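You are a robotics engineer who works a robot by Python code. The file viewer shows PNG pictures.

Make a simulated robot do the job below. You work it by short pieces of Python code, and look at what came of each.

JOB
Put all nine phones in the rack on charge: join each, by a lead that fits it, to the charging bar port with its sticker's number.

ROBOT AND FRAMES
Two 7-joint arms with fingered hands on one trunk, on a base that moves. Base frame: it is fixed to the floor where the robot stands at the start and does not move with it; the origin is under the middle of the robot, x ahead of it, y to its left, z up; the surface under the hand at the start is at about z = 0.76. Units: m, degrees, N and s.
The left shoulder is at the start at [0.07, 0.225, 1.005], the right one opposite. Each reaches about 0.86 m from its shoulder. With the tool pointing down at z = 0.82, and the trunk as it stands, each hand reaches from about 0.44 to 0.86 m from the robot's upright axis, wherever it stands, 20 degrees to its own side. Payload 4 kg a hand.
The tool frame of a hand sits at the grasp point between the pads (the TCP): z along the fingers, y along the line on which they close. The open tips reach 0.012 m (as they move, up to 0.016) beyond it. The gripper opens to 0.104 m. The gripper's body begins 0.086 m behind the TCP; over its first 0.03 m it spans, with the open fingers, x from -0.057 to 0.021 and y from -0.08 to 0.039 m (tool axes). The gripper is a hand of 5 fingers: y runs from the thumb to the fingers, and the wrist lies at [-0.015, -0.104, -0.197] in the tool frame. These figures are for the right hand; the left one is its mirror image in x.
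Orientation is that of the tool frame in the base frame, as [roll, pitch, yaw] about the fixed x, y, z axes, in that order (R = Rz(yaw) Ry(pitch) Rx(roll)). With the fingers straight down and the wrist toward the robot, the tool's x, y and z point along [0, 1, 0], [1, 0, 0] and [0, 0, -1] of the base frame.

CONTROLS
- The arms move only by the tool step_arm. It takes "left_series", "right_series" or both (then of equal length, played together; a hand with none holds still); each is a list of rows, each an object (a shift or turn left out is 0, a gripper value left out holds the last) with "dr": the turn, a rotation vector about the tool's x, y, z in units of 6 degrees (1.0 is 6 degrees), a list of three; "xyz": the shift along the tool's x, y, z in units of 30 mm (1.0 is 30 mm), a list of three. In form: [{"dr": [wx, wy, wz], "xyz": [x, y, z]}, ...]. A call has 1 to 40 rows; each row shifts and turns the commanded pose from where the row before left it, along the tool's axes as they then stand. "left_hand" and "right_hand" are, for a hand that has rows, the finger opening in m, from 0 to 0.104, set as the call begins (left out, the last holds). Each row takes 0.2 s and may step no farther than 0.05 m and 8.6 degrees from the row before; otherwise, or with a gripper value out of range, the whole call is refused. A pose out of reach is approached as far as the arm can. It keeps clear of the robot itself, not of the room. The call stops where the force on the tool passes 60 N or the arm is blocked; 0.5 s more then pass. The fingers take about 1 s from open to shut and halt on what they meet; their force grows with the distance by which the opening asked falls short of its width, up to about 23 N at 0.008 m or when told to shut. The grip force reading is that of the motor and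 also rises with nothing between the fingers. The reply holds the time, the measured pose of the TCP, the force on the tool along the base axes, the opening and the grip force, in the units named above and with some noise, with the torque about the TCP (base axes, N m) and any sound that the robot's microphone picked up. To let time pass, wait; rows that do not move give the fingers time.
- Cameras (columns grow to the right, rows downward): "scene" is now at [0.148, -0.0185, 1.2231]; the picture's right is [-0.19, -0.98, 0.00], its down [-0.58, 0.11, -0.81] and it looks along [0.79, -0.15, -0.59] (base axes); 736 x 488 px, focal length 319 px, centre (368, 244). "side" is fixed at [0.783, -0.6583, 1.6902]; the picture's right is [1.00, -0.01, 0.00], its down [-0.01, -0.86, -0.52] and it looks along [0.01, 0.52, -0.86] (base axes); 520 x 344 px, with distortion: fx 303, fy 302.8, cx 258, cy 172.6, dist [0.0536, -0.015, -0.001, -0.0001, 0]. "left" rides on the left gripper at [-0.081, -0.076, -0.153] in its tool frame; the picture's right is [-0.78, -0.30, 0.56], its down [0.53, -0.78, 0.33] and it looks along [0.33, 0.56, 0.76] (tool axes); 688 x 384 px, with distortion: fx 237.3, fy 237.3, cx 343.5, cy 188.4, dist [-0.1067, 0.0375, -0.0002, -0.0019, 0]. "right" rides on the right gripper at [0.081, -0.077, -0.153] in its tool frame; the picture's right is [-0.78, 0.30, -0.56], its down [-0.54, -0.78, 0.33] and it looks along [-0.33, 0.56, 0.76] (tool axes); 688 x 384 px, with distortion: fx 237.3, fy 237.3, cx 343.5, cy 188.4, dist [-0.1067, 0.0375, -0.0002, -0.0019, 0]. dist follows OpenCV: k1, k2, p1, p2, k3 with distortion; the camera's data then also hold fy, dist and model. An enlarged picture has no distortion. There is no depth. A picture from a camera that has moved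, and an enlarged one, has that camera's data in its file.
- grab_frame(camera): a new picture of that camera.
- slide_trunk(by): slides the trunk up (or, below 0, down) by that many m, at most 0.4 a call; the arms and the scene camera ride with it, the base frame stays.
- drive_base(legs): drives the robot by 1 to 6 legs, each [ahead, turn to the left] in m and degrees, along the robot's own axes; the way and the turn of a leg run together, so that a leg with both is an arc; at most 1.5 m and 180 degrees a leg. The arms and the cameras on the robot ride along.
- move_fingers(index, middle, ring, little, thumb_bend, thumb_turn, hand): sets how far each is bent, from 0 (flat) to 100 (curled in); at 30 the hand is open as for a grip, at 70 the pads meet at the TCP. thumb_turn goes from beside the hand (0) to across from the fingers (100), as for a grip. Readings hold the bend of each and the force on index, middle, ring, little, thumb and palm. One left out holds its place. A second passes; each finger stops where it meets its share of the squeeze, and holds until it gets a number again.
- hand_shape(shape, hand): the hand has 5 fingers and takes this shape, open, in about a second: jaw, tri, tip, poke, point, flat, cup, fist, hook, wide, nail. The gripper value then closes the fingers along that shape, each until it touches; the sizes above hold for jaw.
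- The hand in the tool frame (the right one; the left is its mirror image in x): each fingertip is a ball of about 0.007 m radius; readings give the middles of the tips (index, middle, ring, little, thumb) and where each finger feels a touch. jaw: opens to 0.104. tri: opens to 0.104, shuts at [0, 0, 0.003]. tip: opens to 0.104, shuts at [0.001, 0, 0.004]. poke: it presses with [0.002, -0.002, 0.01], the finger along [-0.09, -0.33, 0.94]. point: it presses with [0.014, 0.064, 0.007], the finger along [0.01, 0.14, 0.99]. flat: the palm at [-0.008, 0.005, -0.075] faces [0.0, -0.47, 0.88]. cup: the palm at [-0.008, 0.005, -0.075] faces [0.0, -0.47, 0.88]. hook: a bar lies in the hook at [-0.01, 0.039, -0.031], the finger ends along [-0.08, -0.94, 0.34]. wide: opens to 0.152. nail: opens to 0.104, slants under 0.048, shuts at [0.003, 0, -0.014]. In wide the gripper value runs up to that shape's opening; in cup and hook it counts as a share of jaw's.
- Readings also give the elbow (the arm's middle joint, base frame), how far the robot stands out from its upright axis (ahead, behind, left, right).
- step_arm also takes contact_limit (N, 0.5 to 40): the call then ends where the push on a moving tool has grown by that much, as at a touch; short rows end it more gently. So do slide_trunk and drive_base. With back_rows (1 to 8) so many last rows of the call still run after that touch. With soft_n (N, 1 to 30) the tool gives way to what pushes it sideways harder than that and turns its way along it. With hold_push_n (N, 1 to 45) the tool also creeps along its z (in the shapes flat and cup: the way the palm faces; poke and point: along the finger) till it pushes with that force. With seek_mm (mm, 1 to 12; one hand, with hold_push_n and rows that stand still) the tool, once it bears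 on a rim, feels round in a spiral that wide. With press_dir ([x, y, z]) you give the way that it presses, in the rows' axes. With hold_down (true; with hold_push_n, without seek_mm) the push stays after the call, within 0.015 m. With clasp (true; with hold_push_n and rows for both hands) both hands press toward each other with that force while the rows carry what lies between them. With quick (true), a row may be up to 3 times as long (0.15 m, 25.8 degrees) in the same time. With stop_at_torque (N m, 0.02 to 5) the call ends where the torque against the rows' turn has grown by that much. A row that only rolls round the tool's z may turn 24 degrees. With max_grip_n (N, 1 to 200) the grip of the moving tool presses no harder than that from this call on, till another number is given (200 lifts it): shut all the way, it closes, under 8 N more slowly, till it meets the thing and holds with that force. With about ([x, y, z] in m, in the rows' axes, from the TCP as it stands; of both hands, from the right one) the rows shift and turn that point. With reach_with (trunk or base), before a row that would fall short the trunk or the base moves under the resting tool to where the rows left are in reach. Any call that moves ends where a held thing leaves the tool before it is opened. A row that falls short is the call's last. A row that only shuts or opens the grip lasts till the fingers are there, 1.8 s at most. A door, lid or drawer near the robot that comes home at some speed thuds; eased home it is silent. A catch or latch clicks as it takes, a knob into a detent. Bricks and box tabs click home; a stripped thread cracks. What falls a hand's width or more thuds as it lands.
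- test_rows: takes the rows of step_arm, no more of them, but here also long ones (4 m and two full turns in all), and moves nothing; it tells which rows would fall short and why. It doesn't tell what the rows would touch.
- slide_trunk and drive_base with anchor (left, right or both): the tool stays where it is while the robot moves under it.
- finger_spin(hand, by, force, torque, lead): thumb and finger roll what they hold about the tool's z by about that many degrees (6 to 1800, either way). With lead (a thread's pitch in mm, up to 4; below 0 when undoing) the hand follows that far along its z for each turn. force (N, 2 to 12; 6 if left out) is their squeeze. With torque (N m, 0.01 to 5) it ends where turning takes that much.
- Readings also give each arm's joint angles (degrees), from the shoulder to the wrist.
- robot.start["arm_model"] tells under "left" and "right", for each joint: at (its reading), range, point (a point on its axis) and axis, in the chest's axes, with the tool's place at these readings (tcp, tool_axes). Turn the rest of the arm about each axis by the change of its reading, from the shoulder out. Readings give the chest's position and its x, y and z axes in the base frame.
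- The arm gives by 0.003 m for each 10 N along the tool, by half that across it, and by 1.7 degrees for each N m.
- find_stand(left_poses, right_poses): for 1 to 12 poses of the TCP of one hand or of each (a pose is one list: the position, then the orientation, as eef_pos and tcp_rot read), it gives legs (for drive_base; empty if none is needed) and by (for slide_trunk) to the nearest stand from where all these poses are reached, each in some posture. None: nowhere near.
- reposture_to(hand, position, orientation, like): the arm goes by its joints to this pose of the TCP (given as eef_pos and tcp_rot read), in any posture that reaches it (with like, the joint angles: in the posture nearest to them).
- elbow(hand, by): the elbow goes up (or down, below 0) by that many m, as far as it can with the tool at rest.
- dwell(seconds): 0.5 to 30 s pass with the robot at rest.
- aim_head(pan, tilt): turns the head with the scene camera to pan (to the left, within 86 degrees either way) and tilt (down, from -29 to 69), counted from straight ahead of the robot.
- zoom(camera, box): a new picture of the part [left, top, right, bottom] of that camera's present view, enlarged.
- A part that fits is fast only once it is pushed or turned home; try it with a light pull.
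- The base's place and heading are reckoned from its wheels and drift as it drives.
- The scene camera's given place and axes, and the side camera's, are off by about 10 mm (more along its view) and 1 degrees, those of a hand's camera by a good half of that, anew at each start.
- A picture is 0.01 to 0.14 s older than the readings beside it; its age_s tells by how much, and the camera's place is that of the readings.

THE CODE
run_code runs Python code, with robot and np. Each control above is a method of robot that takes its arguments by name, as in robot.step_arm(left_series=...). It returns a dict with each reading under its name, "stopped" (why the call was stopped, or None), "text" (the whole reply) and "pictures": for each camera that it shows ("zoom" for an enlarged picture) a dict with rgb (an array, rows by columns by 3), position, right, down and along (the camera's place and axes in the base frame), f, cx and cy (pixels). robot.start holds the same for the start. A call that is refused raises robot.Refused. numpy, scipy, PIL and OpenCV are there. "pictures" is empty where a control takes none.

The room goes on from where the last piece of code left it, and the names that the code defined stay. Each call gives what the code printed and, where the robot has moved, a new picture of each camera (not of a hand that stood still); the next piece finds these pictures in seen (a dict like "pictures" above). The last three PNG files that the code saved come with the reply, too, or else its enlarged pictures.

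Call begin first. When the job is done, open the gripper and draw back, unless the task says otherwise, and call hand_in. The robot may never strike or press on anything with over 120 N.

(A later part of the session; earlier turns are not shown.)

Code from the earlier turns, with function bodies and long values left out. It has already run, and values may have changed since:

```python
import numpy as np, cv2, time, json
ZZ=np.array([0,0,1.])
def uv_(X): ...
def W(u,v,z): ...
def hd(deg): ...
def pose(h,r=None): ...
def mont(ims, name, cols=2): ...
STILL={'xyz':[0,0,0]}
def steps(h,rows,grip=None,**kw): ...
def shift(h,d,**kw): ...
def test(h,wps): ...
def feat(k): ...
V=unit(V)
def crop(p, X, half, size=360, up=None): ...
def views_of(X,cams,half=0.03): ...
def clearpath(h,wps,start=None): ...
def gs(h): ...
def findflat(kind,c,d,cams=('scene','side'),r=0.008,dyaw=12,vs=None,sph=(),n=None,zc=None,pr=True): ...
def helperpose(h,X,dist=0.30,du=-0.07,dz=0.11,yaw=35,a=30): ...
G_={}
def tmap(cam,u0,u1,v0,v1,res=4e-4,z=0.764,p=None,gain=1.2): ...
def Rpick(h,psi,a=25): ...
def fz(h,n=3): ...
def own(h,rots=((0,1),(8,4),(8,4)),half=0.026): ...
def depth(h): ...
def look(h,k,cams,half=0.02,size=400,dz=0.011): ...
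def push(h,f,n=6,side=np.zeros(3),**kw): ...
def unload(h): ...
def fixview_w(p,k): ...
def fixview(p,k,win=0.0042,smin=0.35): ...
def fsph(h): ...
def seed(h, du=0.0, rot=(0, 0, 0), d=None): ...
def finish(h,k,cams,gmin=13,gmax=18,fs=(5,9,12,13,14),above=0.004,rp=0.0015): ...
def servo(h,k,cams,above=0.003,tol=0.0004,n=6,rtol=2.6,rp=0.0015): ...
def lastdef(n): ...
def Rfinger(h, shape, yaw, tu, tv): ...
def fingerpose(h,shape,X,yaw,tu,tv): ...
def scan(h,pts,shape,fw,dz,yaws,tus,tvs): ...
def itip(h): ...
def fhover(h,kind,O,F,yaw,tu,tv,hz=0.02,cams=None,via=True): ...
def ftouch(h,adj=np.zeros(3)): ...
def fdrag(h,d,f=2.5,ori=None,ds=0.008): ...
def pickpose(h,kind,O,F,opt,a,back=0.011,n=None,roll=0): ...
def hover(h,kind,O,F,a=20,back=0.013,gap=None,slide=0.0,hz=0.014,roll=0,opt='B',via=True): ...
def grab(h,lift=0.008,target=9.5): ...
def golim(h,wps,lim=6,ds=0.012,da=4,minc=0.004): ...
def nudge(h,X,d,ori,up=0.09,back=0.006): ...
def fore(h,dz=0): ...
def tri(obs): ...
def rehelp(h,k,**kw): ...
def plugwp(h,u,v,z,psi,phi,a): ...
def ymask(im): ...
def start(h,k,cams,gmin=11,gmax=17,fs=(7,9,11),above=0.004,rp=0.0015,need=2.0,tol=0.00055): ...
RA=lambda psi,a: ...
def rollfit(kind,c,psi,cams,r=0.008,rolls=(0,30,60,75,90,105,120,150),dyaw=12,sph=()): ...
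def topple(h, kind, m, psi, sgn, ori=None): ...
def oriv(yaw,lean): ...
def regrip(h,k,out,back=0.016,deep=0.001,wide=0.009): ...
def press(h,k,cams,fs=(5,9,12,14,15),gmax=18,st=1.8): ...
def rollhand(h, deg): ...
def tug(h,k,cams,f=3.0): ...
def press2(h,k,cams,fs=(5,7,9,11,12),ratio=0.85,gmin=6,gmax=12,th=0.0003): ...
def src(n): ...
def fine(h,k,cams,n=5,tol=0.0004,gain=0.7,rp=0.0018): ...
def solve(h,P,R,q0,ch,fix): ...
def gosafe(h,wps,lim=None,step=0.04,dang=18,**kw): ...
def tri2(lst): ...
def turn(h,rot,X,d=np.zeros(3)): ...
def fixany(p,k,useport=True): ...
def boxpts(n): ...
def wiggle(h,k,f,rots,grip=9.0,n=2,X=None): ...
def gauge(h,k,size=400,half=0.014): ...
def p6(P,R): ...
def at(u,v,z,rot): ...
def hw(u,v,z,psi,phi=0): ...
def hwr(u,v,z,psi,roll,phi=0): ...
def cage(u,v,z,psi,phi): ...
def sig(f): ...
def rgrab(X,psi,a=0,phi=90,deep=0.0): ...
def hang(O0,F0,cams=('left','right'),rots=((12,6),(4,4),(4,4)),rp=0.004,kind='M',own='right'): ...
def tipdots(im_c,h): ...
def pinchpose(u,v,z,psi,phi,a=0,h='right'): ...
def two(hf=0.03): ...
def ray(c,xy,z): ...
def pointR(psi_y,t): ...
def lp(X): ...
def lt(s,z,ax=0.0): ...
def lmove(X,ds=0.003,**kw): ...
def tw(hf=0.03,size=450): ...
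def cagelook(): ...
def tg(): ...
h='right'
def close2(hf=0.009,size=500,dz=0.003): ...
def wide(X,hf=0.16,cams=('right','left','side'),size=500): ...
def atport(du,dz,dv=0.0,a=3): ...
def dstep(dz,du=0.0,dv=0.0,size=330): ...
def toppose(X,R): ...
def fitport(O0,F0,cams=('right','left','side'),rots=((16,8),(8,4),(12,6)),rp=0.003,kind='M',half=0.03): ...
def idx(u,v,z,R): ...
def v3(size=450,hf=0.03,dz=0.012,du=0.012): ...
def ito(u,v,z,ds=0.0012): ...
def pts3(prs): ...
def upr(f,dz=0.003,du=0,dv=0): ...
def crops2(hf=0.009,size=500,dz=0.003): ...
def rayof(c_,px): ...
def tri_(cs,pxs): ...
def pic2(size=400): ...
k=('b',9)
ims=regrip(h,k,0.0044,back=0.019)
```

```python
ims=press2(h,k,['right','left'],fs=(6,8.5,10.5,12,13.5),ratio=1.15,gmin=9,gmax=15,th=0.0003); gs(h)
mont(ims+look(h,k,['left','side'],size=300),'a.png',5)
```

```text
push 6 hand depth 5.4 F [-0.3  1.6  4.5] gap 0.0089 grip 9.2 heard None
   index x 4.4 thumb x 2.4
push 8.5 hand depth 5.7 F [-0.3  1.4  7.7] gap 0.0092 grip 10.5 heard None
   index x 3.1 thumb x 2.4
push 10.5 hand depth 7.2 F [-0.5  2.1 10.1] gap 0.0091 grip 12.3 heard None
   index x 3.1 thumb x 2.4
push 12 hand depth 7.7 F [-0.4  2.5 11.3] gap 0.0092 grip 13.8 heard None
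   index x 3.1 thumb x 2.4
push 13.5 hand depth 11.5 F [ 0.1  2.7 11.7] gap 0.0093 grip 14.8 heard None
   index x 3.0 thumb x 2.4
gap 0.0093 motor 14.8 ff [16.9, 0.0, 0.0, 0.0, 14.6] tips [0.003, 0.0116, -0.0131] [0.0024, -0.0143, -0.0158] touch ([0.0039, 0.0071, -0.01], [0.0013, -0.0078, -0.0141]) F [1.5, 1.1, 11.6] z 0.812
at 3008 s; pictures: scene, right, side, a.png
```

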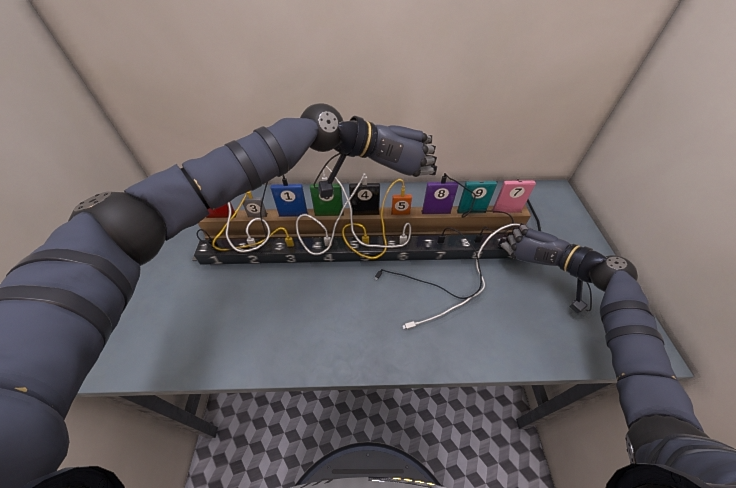

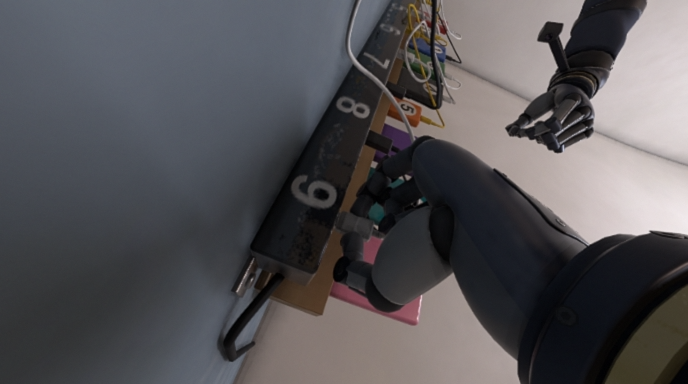

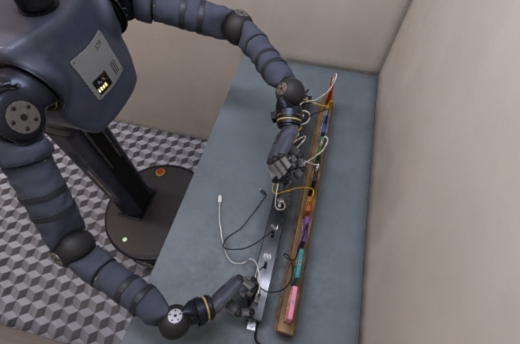

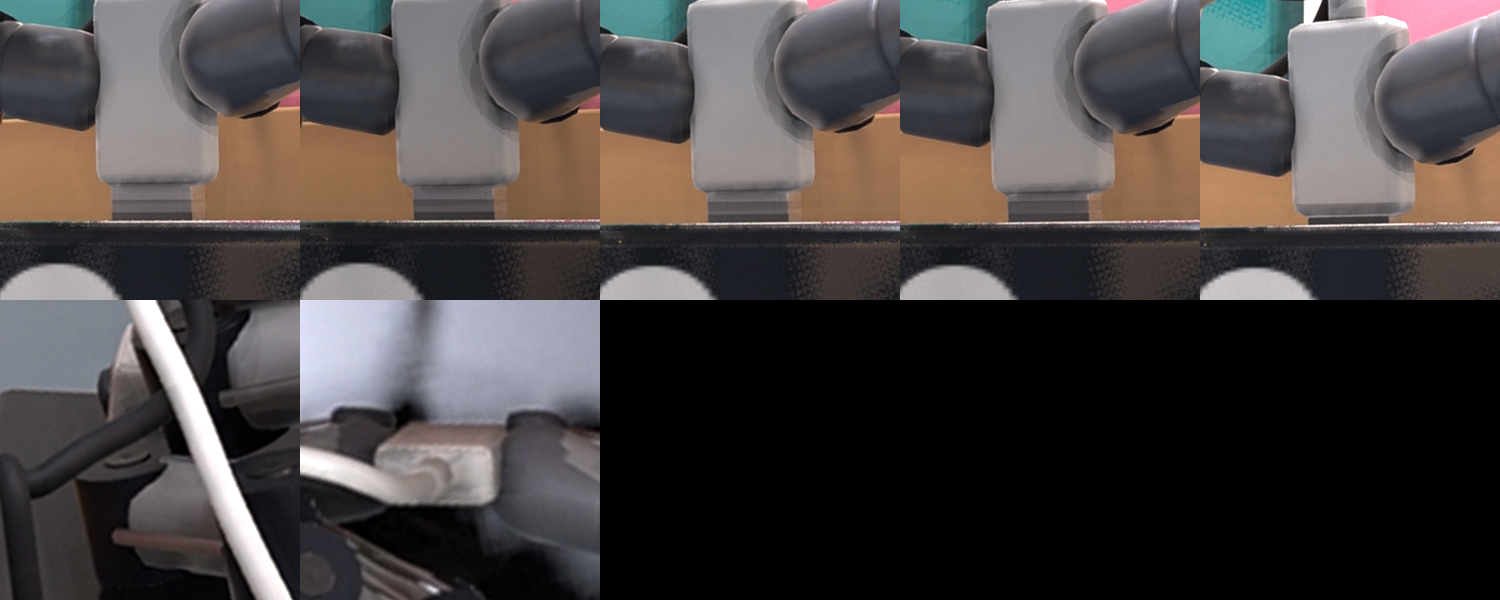

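```python
ims=[]
for f in (13.5,14.5):
    r=push(h,f,n=7,grip=0.0,max_grip_n=16); ims+=look(h,k,['right'],size=300)
    if r.get('heard')=='snap': break
if r.get('heard')=='snap':
    r=push(h,13.5,n=5,grip=0.0,max_grip_n=16); ims+=look(h,k,['right'],size=300)
gs(h); mont(ims,'a.png',5)
```

```text
push 13.5 hand depth 12.8 F [ 0.9  2.1 11.8] gap 0.0093 grip 15.7 heard snap
push 13.5 hand depth 13.2 F [ 0.7  2.  13.1] gap 0.0093 grip 16.3 heard None
gap 0.0093 motor 16.3 ff [16.0, 0.1, 0.0, 0.0, 13.7] tips [0.003, 0.0116, -0.0131] [0.0026, -0.0141, -0.0153] touch ([0.0036, 0.0072, -0.0099], [0.0025, -0.0088, -0.0144]) F [1.2, 0.8, 13.7] z 0.8103
at 3010 s; pictures: scene, side, a.png
```

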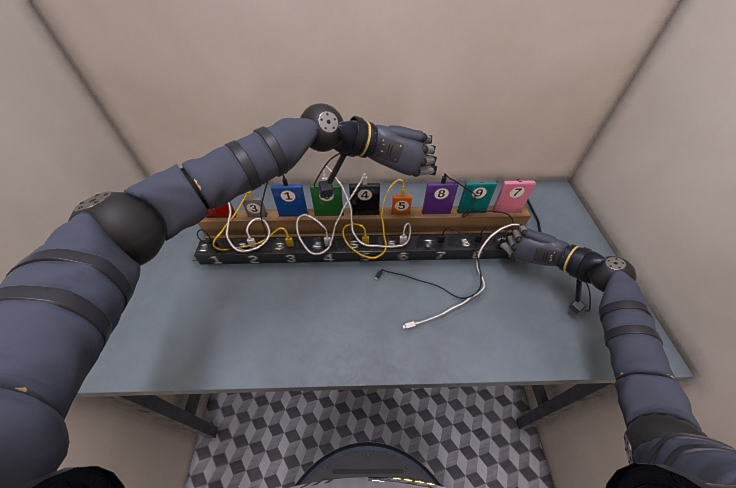

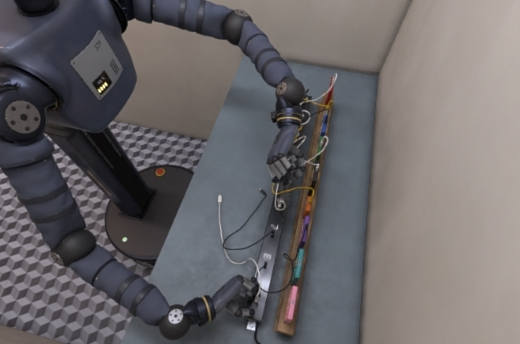

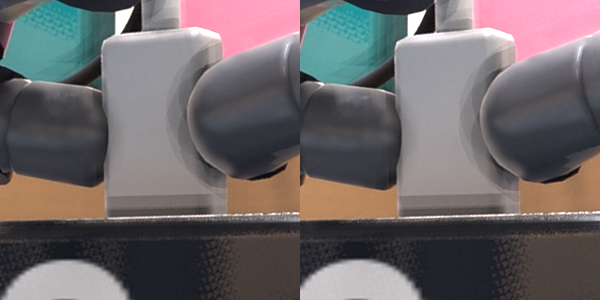

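```python
unload(h); steps(h,[STILL]*4,grip=0.028); shift(h,ZZ*0.005,ds=0.003)
shift(h,W(-0.015,0,0.003),ds=0.005); shift(h,W(-0.03,-0.015,0.015),ds=0.008); print(fz(h,2))
ims=look(h,k,['right','left','side'],size=400)
shift(h,W(-0.04,-0.02,0.05),ds=0.012)
gosafe(h,[(W(0.76,-0.36,0.95),Rpick(h,150,10))])
mont(ims+[tmap('scene',0.58,1.02,-0.40,0.10,res=8e-4),tmap('side',0.58,1.02,-0.40,0.10,res=8e-4)],'a.png',3)
```

```text
unloaded [1.9 2.2 2.5]
[ 0.2427 -0.1039 -0.11  ]
wp [ 0.7595 -0.3575  0.9495] elbow [ 0.4476 -0.4525  1.0675] [ 31.  58. -13.  82.  96. -93. -51.] (0.0647, 'forearm1.0', 'wallR')
at 3028 s; pictures: scene, right, side, a.png
```

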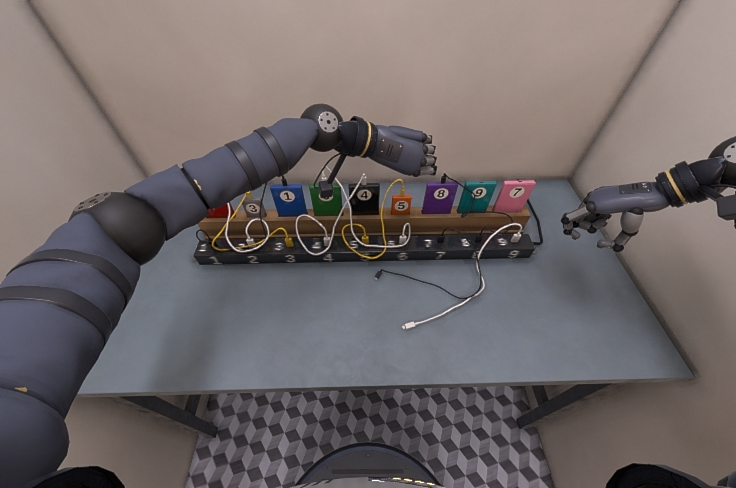

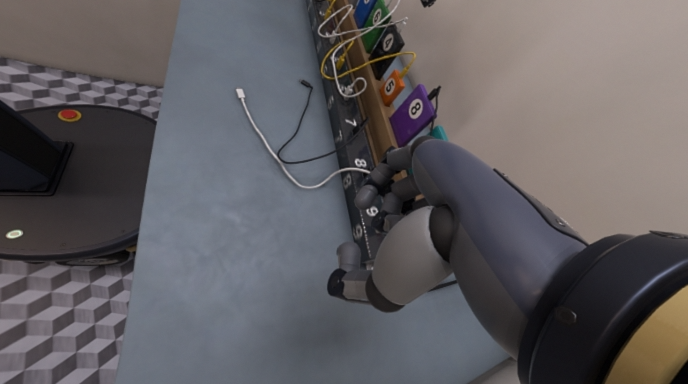

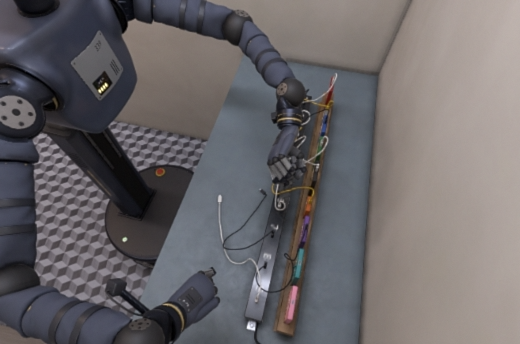

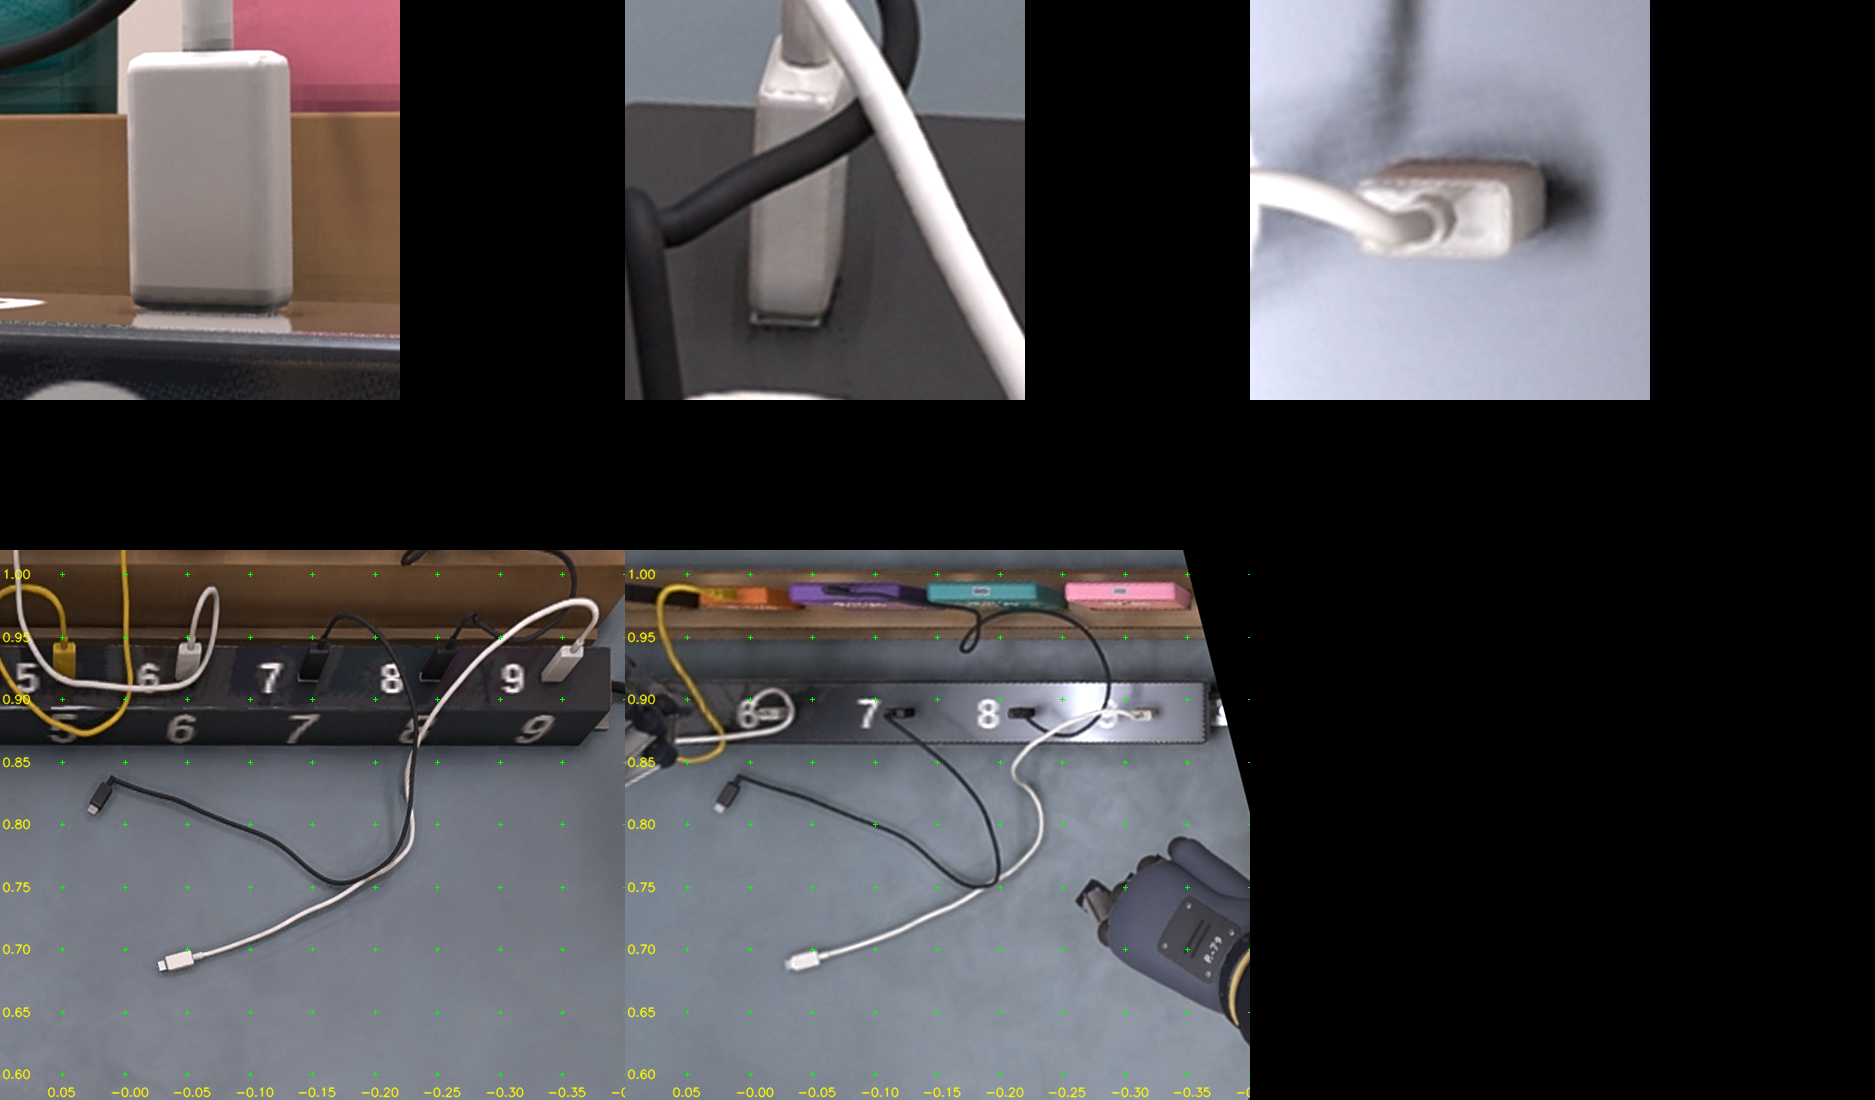

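```python
k=('p',9); C=feat(k)[0]; print(uv_(C),feat(k)[1])
O,F,vs=findflat('C',W(0.691,-0.044,0),hd(105))
Ph,Rh=helperpose('left',C,du=-0.04,dz=0.135,dist=0.36,yaw=32); print(uv_(Ph))
gosafe('left',[(Ph+W(-0.03,0,0.02),Rh),(Ph,Rh)])
Pp,Rp=pickpose(h,'C',O,F,'B',0,0.013)
steps(h,[STILL]*4,grip=0.0216)
gosafe(h,[(W(0.72,-0.18,0.93),Rpick(h,125,5)),(Pp+ZZ*0.08,Rp)])
ims=hover(h,'C',O,F,a=0,back=0.013,via=False)
mont(ims+look(h,k,['left'],half=0.03,size=400),'a.png',2)
```

```text
[ 0.9765 -0.2281  0.9163] C
C score 0.62 mid [ 0.6912 -0.044   0.7638] hd 105.7 [(123, 0.72), (138, 0.45)]
[ 1.0425 -0.0251  1.0449]
wp [ 1.0126 -0.0256  1.0637] elbow [0.6731 0.3207 1.145 ] [  78.   12.  -68.   52.  116.  -47. -124.] (0.1422, 'cam', 'ph6')
wp [ 1.0425 -0.0254  1.0458] elbow [0.6758 0.278  1.1458] [  78.    4.  -64.   34.  118.  -52. -135.] (0.1142, 'cam', 'ph6')
wp [ 0.7196 -0.1816  0.9306] elbow [ 0.4135 -0.439   1.0255] [ 17.  54. -17. 125.  64. -74.   6.] (0.0792, 'forearm0.0', 'wallR')
wp [ 0.693  -0.0466  0.8312] elbow [ 0.417 -0.32   0.919] [ 12.  29. -41. 128.  11. -84.  35.] (0.0947, 'pip_m', 'table')
C score 0.76 mid [ 0.6915 -0.0447  0.7624] hd 105.3 [(101, 1.0)]
at 3043 s; pictures: scene, right, left, side, a.png
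```

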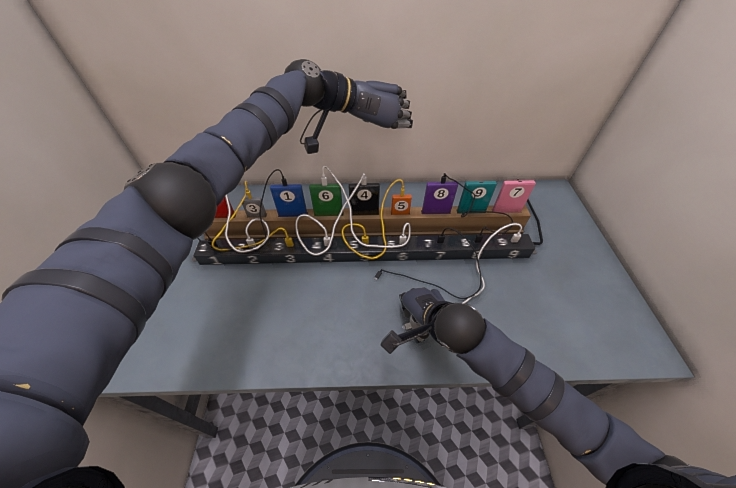

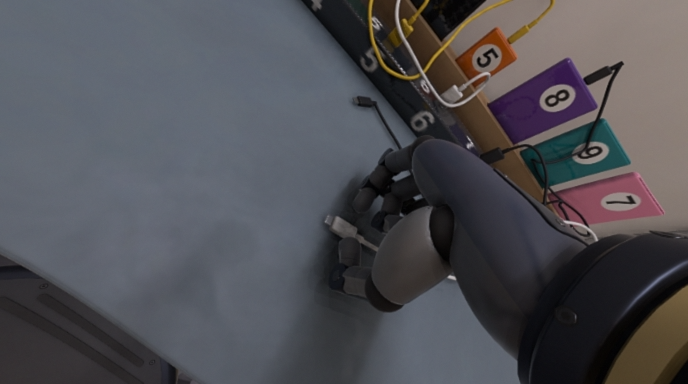

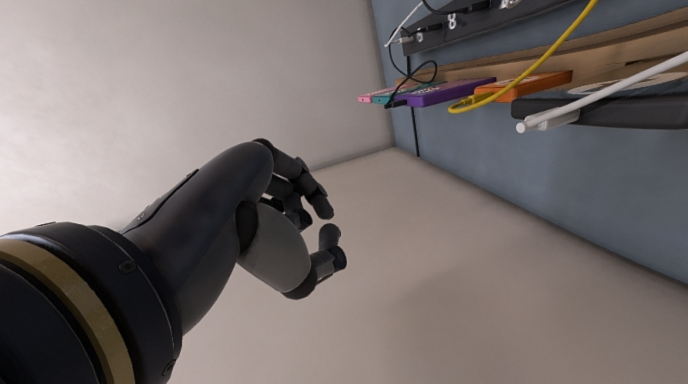

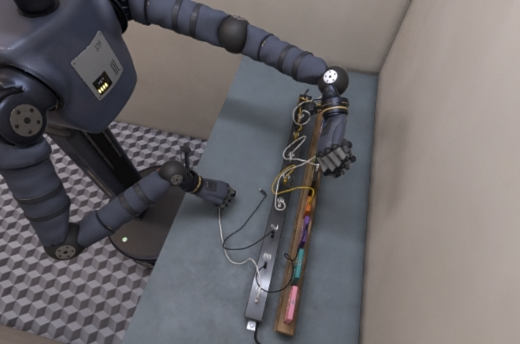

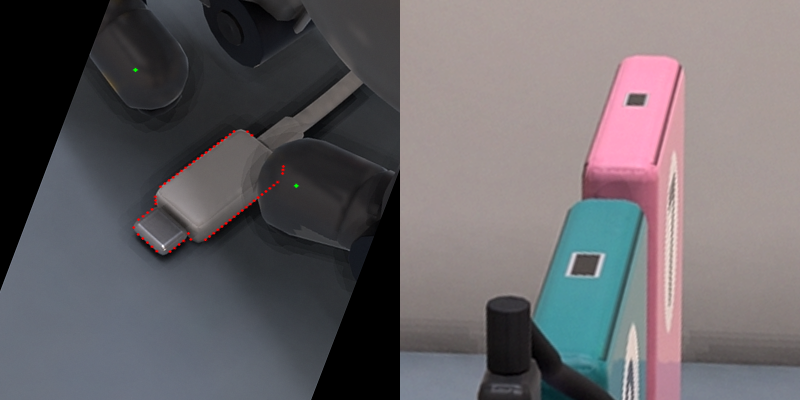

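```python
ims=grab(h,target=7); g=G_[h]
mont(ims,'a.png',4)
```

```text
touch True tip z [0.7673 0.7678] [1.5, 0.0, 0.0, 0.0, 0.0, 0.1] F [-0.4, 1.0, 0.8]
gap 0.0082 motor 4.9 ff [6.9, 0.0, 0.0, 0.0, 5.0] tips [0.0026, 0.0101, -0.0139] [0.0031, -0.0124, -0.0154] touch ([0.003, 0.0074, -0.0093], [0.0022, -0.0065, -0.0126]) F [-0.4, -0.6, 3.5] z 0.7529
gap 0.0074 motor 4.7 ff [3.7, 0.0, 0.0, 0.1, 3.7] tips [0.0026, 0.0101, -0.0139] [0.0031, -0.0124, -0.0154] touch ([0.0021, 0.004, -0.0107], [0.0012, -0.0082, -0.0119]) F [-0.5, -0.5, -0.1] z 0.758
max_grip 7.4 gap 0.0072 motor 7.0 ff [6.1, 0.1, 0.0, 0.0, 6.1] tips [0.0034, 0.0093, -0.0136] [0.0017, -0.0126, -0.0151] touch ([0.0009, 0.0053, -0.0093], [0.0005, -0.0067, -0.011]) F [0.3, -0.5, -0.7] z 0.758
own [(77, 0.95)] pinch [-13.1  -1.6   4.2] tilt a 2.7 skew -0.3 roll -0.5
at 3051 s; pictures: scene, right, side, a.png
```

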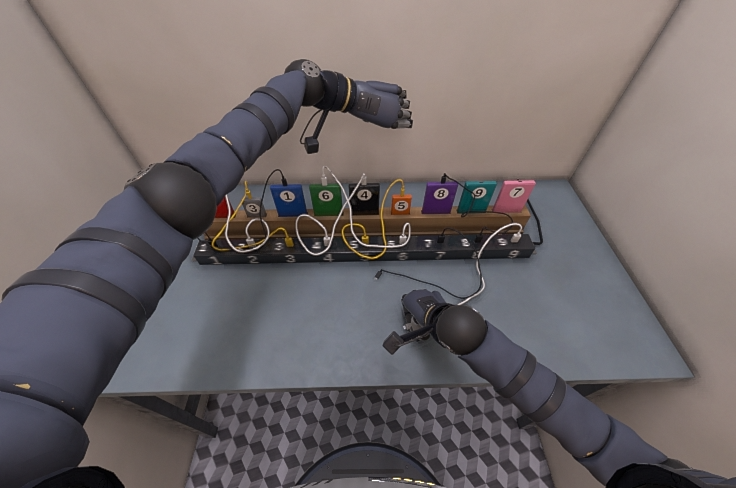

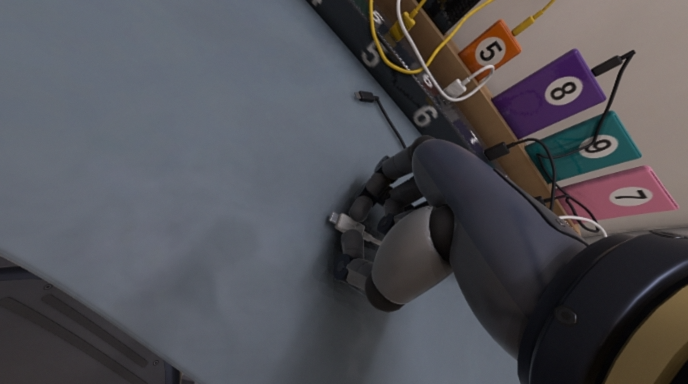

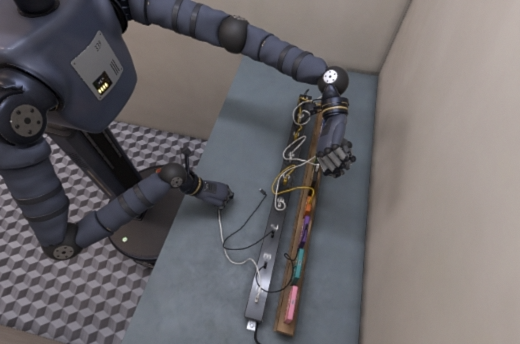

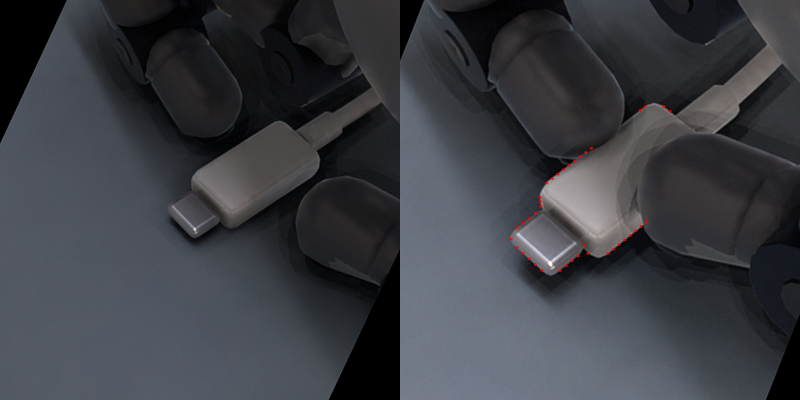

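```python
w2=[plugwp(h,0.68,-0.04,0.79,108,0,0),plugwp(h,0.625,-0.10,0.80,135,0,0),plugwp(h,0.61,-0.19,0.83,160,5,0)]
print(test(h,w2)[:300]); gosafe(h,w2); gs(h)
mont([tmap('scene',0.58,1.02,-0.40,0.10,res=7e-4),tmap('side',0.58,1.02,-0.40,0.10,res=7e-4)],'a.png',2)
```

```text
every row is in reach
right fingertips at the last pose, as now bent (base frame): [[0.562, -0.33, 0.837], [0.561, -0.345, 0.882], [0.574, -0.355, 0.891], [0.583, -0.362, 0.897], [0.55, -0.35, 0.839]]
wp [ 0.6864 -0.0545  0.7824] elbow [ 0.3899 -0.331   0.9198] [  7.  31. -42. 123.   8. -72.  34.] (0.045, 'pip_m', 'table')
wp [ 0.6381 -0.1093  0.7907] elbow [ 0.3785 -0.4327  1.0075] [  6.  54. -42. 128.  36. -53.  10.] (0.0537, 'pip_m', 'table')
wp [ 0.6249 -0.1947  0.8208] elbow [ 0.3703 -0.4917  1.1236] [ 12.  77. -45. 126.  76. -38. -36.] (0.027, 'forearm0.0', 'wallR')
gap 0.0071 motor 7.4 ff [6.0, 0.1, 0.1, 0.1, 6.1] tips [0.0034, 0.0093, -0.0136] [0.0017, -0.0126, -0.0151] touch ([0.0011, 0.0047, -0.0091], [0.0006, -0.0071, -0.0109]) F [-0.4, -0.2, -0.4] z 0.8208
at 3057 s; pictures: scene, right, side, a.png
```

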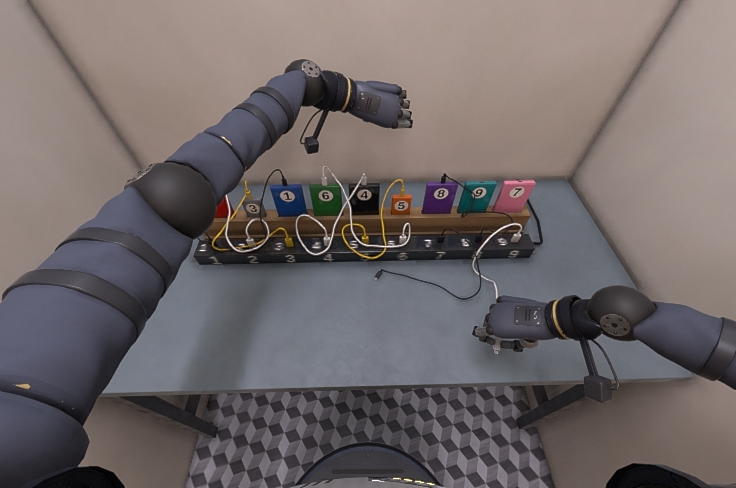

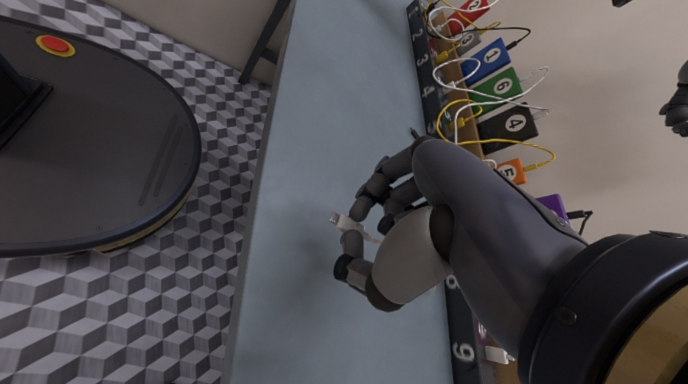

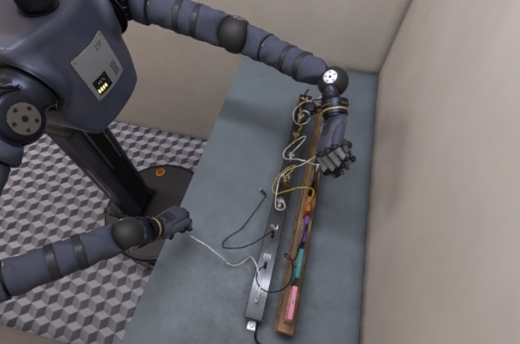

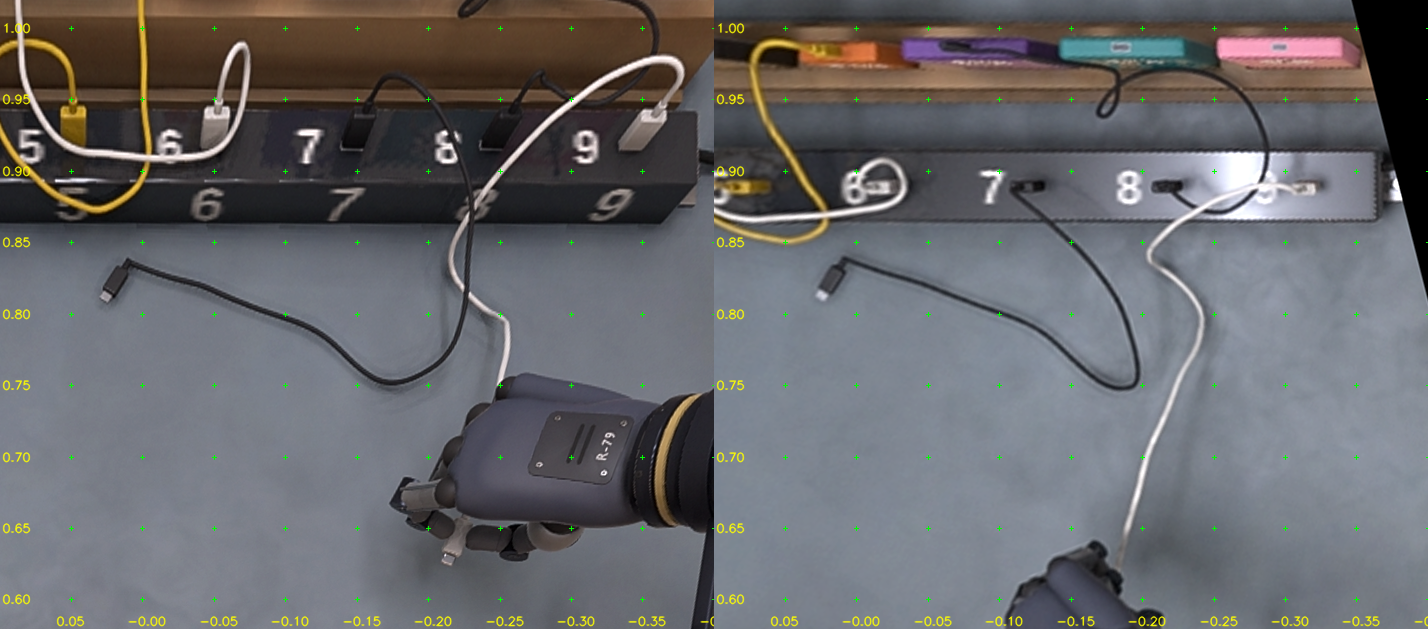

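```python
w2=[plugwp(h,0.66,-0.19,0.87,160,25,0),plugwp(h,0.71,-0.23,0.93,165,55,0),plugwp(h,0.76,-0.28,0.97,180,88,0)]
print(test(h,w2)[:300]); gosafe(h,w2); gs(h)
mont([tmap('scene',0.58,1.02,-0.40,0.10,res=7e-4),tmap('side',0.58,1.02,-0.40,0.10,res=7e-4)]+wide(W(0.84,-0.26,0.9),0.15,cams=('left',),size=620),'a.png',3)
```

```text
every row is in reach
right fingertips at the last pose, as now bent (base frame): [[0.669, -0.445, 0.983], [0.623, -0.447, 0.996], [0.616, -0.446, 1.013], [0.612, -0.446, 1.025], [0.662, -0.467, 0.984]]
wp [ 0.676  -0.1952  0.869 ] elbow [ 0.3706 -0.4928  1.1298] [ 11.  78. -41. 133.  48. -35. -21.] (0.0256, 'forearm0.0', 'wallR')
  elbow [ 0.3648 -0.495   1.143 ] -> [ 0.3386 -0.4831  1.0996]
wp [ 0.7261 -0.233   0.9357] elbow [ 0.3131 -0.4886  1.112 ] [-27.  73.   1. 136.  27. -25. -30.] (0.0292, 'forearm0.0', 'wallR')
wp [ 0.77   -0.2789  0.9842] elbow [ 0.2915 -0.4793  1.0967] [-33.  69.   7. 117.  13.  20. -43.] (0.0363, 'forearm0.0', 'wallR')
gap 0.0064 motor 7.0 ff [6.1, 0.0, 0.0, 0.1, 6.2] tips [0.0053, 0.0083, -0.0127] [0.0029, -0.013, -0.0149] touch ([0.0018, 0.0039, -0.0092], [0.002, -0.0075, -0.0103]) F [-0.3, 0.4, -0.9] z 0.9842
at 3067 s; pictures: scene, right, side
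```

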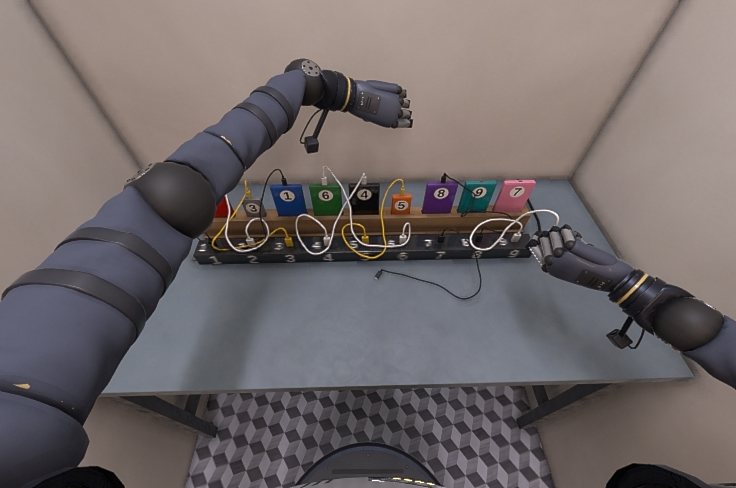

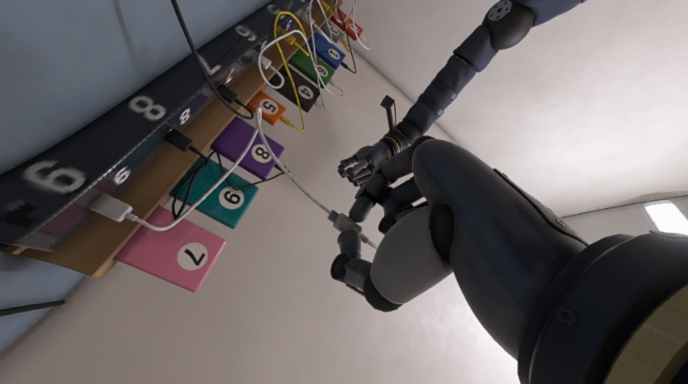

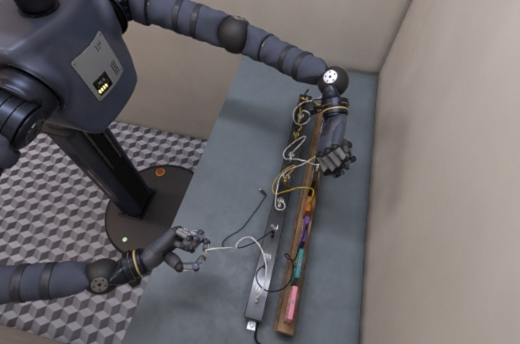

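```python
ims=own(h)
w3=[plugwp(h,0.84,-0.27,0.975,180,90,0),plugwp(h,0.91,-0.245,0.975,180,90,0),plugwp(h,0.9765,-0.228,0.955,180,90,0)]
t=test(h,w3+[plugwp(h,0.9765,-0.228,0.916,180,90,0)]); print(t[:700],clearpath(h,w3))
print([ (j['range']) for j in robot.start['arm_model']['right']['joints']] if 'joints' in robot.start['arm_model']['right'] else robot.start['arm_model']['right'])
mont(ims+wide(W(0.84,-0.26,0.9),0.15,cams=('left','scene','side'),size=400),'a.png',4)
```

```text
own [(80, 0.85)] pinch [-15.7  -2.2   5.9] tilt a -3.0 skew 3.5 roll 0.4
every row is in reach
right fingertips at the last pose, as now bent (base frame): [[0.89, -0.448, 0.931], [0.844, -0.448, 0.943], [0.837, -0.448, 0.96], [0.832, -0.448, 0.972], [0.884, -0.469, 0.931]] (0.0451, 'pip_i', 'ph9')
{'at': [51.95, 32.86, -20.2, 117.06, 39.9, -115.07, 33.87], 'range': [[-66.0, 170.0], [-23.0, 147.0], [-147.0, 147.0], [2.0, 144.0], [-164.0, 164.0], [-115.0, 115.0], [-172.0, 172.0]], 'point': [[0.0698, -0.155, 0.0001], [0.0698, -0.225, 0.0001], [0.1353, -0.2787, -0.0512], [0.3027, -0.3982, -0.1582], [0.3553, -0.3552, -0.0833], [0.4281, -0.2487, 0.0834], [0.4612, -0.2487, 0.0395]], 'axis': [[0.0, -1.0, 0.0], [-0.6162, 0.0, -0.7876], [0.6616, -0.5426, -0.5176], [-0.1883, -0.7884, 0.5857], [0.3453, 0.5051, 0.791], [0.4453, -0.8301, 0.3357], [0.602, 0.0, -0.7985]], 'slides': [False, False, False, False, False, False, False], 'tcp': [0.5326, -0.2337, -0.1138], 'tool_axes': [[-0.0003, 1.0, -0.0002], [1.0, 0.0003, 0.0002], [0.0002, -0.0002, -1.0]]}
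at 3067 s; pictures: scene, side, a.png
```

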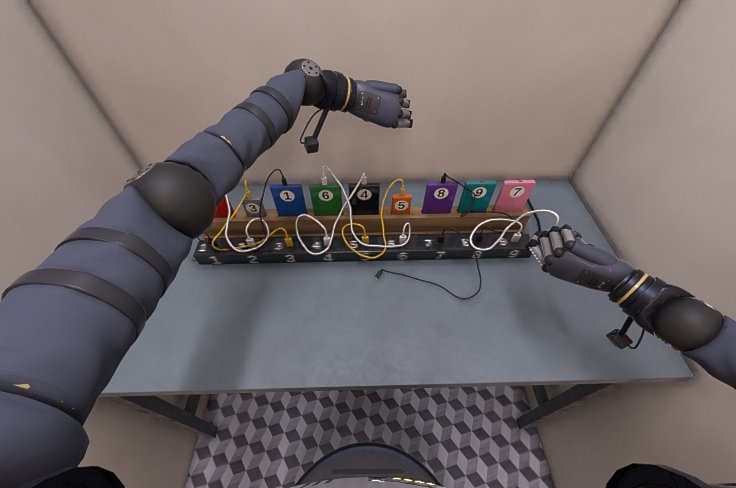

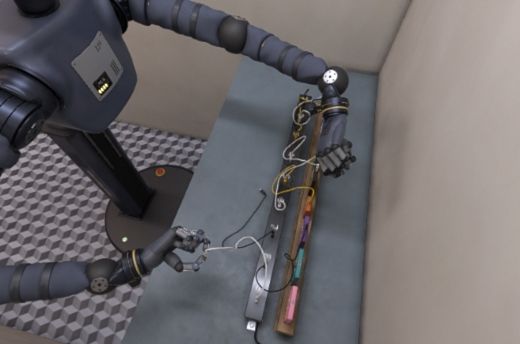

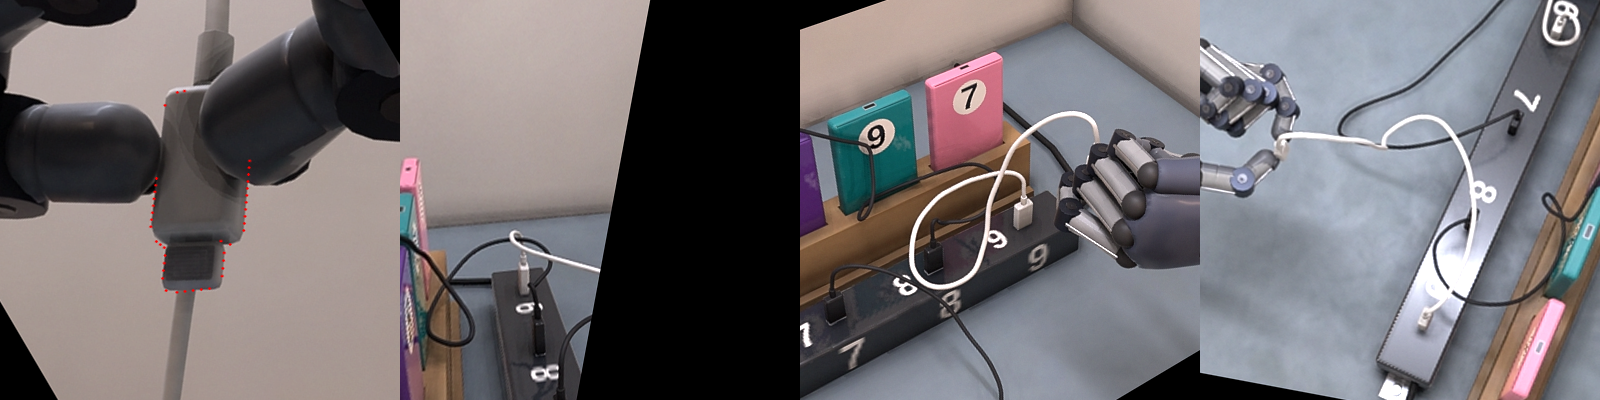

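```python
steps(h,[STILL]*2,grip=0.0,max_grip_n=6)
w3=[plugwp(h,0.84,-0.29,0.975,180,90,0),plugwp(h,0.91,-0.28,0.975,180,90,0)]
gosafe(h,w3); gs(h)
mont(own(h)+wide(W(0.9,-0.25,0.92),0.13,cams=('left','scene','side'),size=400),'a.png',4)
```

```text
wp [ 0.8473 -0.2899  0.9934] elbow [ 0.3618 -0.4738  1.0791] [  1.  69. -19. 104.   8.  20. -35.] (0.0386, 'forearm0.0', 'wallR')
wp [ 0.918  -0.2776  0.992 ] elbow [ 0.4255 -0.4607  1.0613] [ 26.  62. -39.  92.  -2.  21. -25.] (0.0571, 'forearm0.0', 'wallR')
gap 0.006 motor 6.1 ff [5.1, 0.1, 0.0, 0.0, 5.8] tips [0.0037, 0.0096, -0.0125] [0.0027, -0.0128, -0.0146] touch ([-0.0001, 0.004, -0.0079], [0.0011, -0.0093, -0.0071]) F [0.1, -0.6, -1.0] z 0.992
own [(96, 0.95)] pinch [-14.7  -3.2   8. ] tilt a 1.1 skew -5.3 roll 1.1
at 3073 s; pictures: scene, right, side, a.png
```

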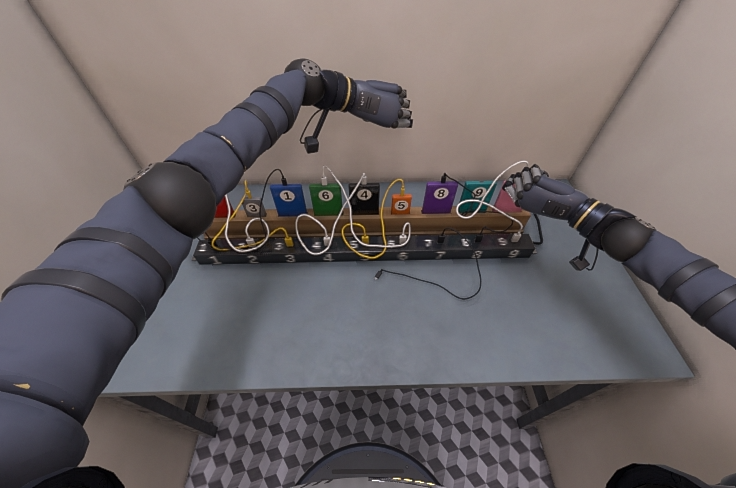

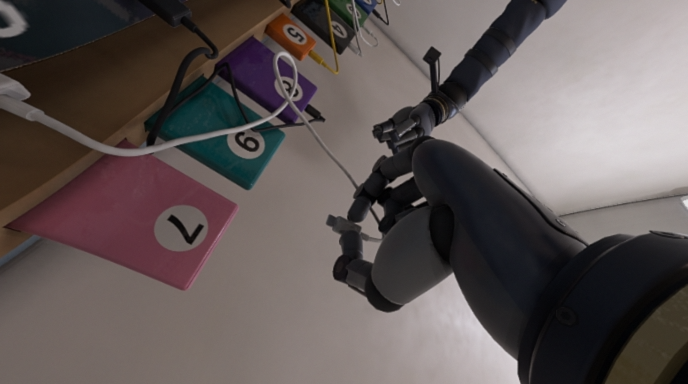

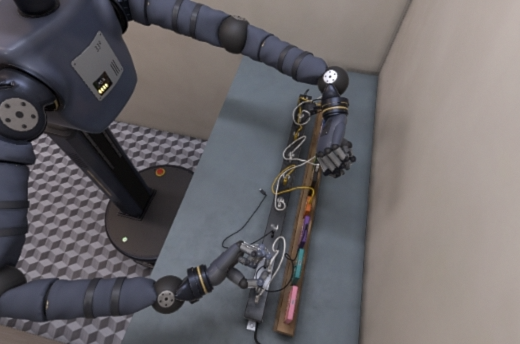

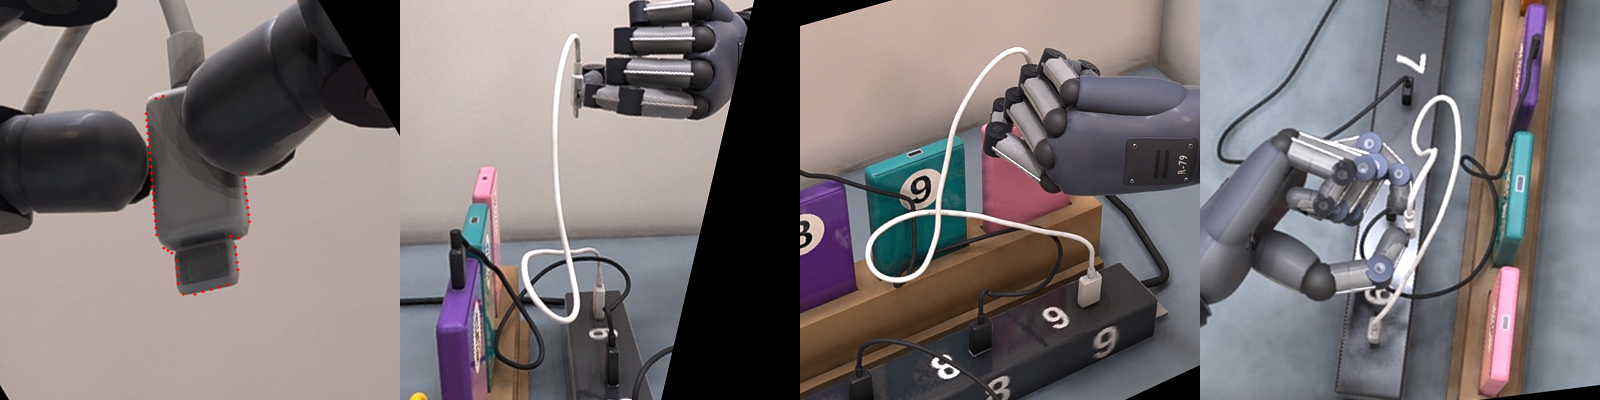

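```python
P,R=pose(h); X=P+R@g['Ot']+ZZ*0.012
r=steps(h,[STILL]*2); gs(h)
mont([np.clip(crop(p,X,0.022,550)['rgb']*1.4,0,255).astype(np.uint8) for p in views_of(X,['right','left','side'],0.035)],'a.png',3)
```

```text
gap 0.006 motor 5.8 ff [5.1, 0.0, 0.0, 0.0, 5.7] tips [0.0037, 0.0096, -0.0125] [0.0027, -0.0128, -0.0146] touch ([-0.0001, 0.0043, -0.0082], [0.0013, -0.0089, -0.0083]) F [0.9, -0.2, 0.9] z 0.9915
at 3074 s; pictures: scene, side, a.png
```

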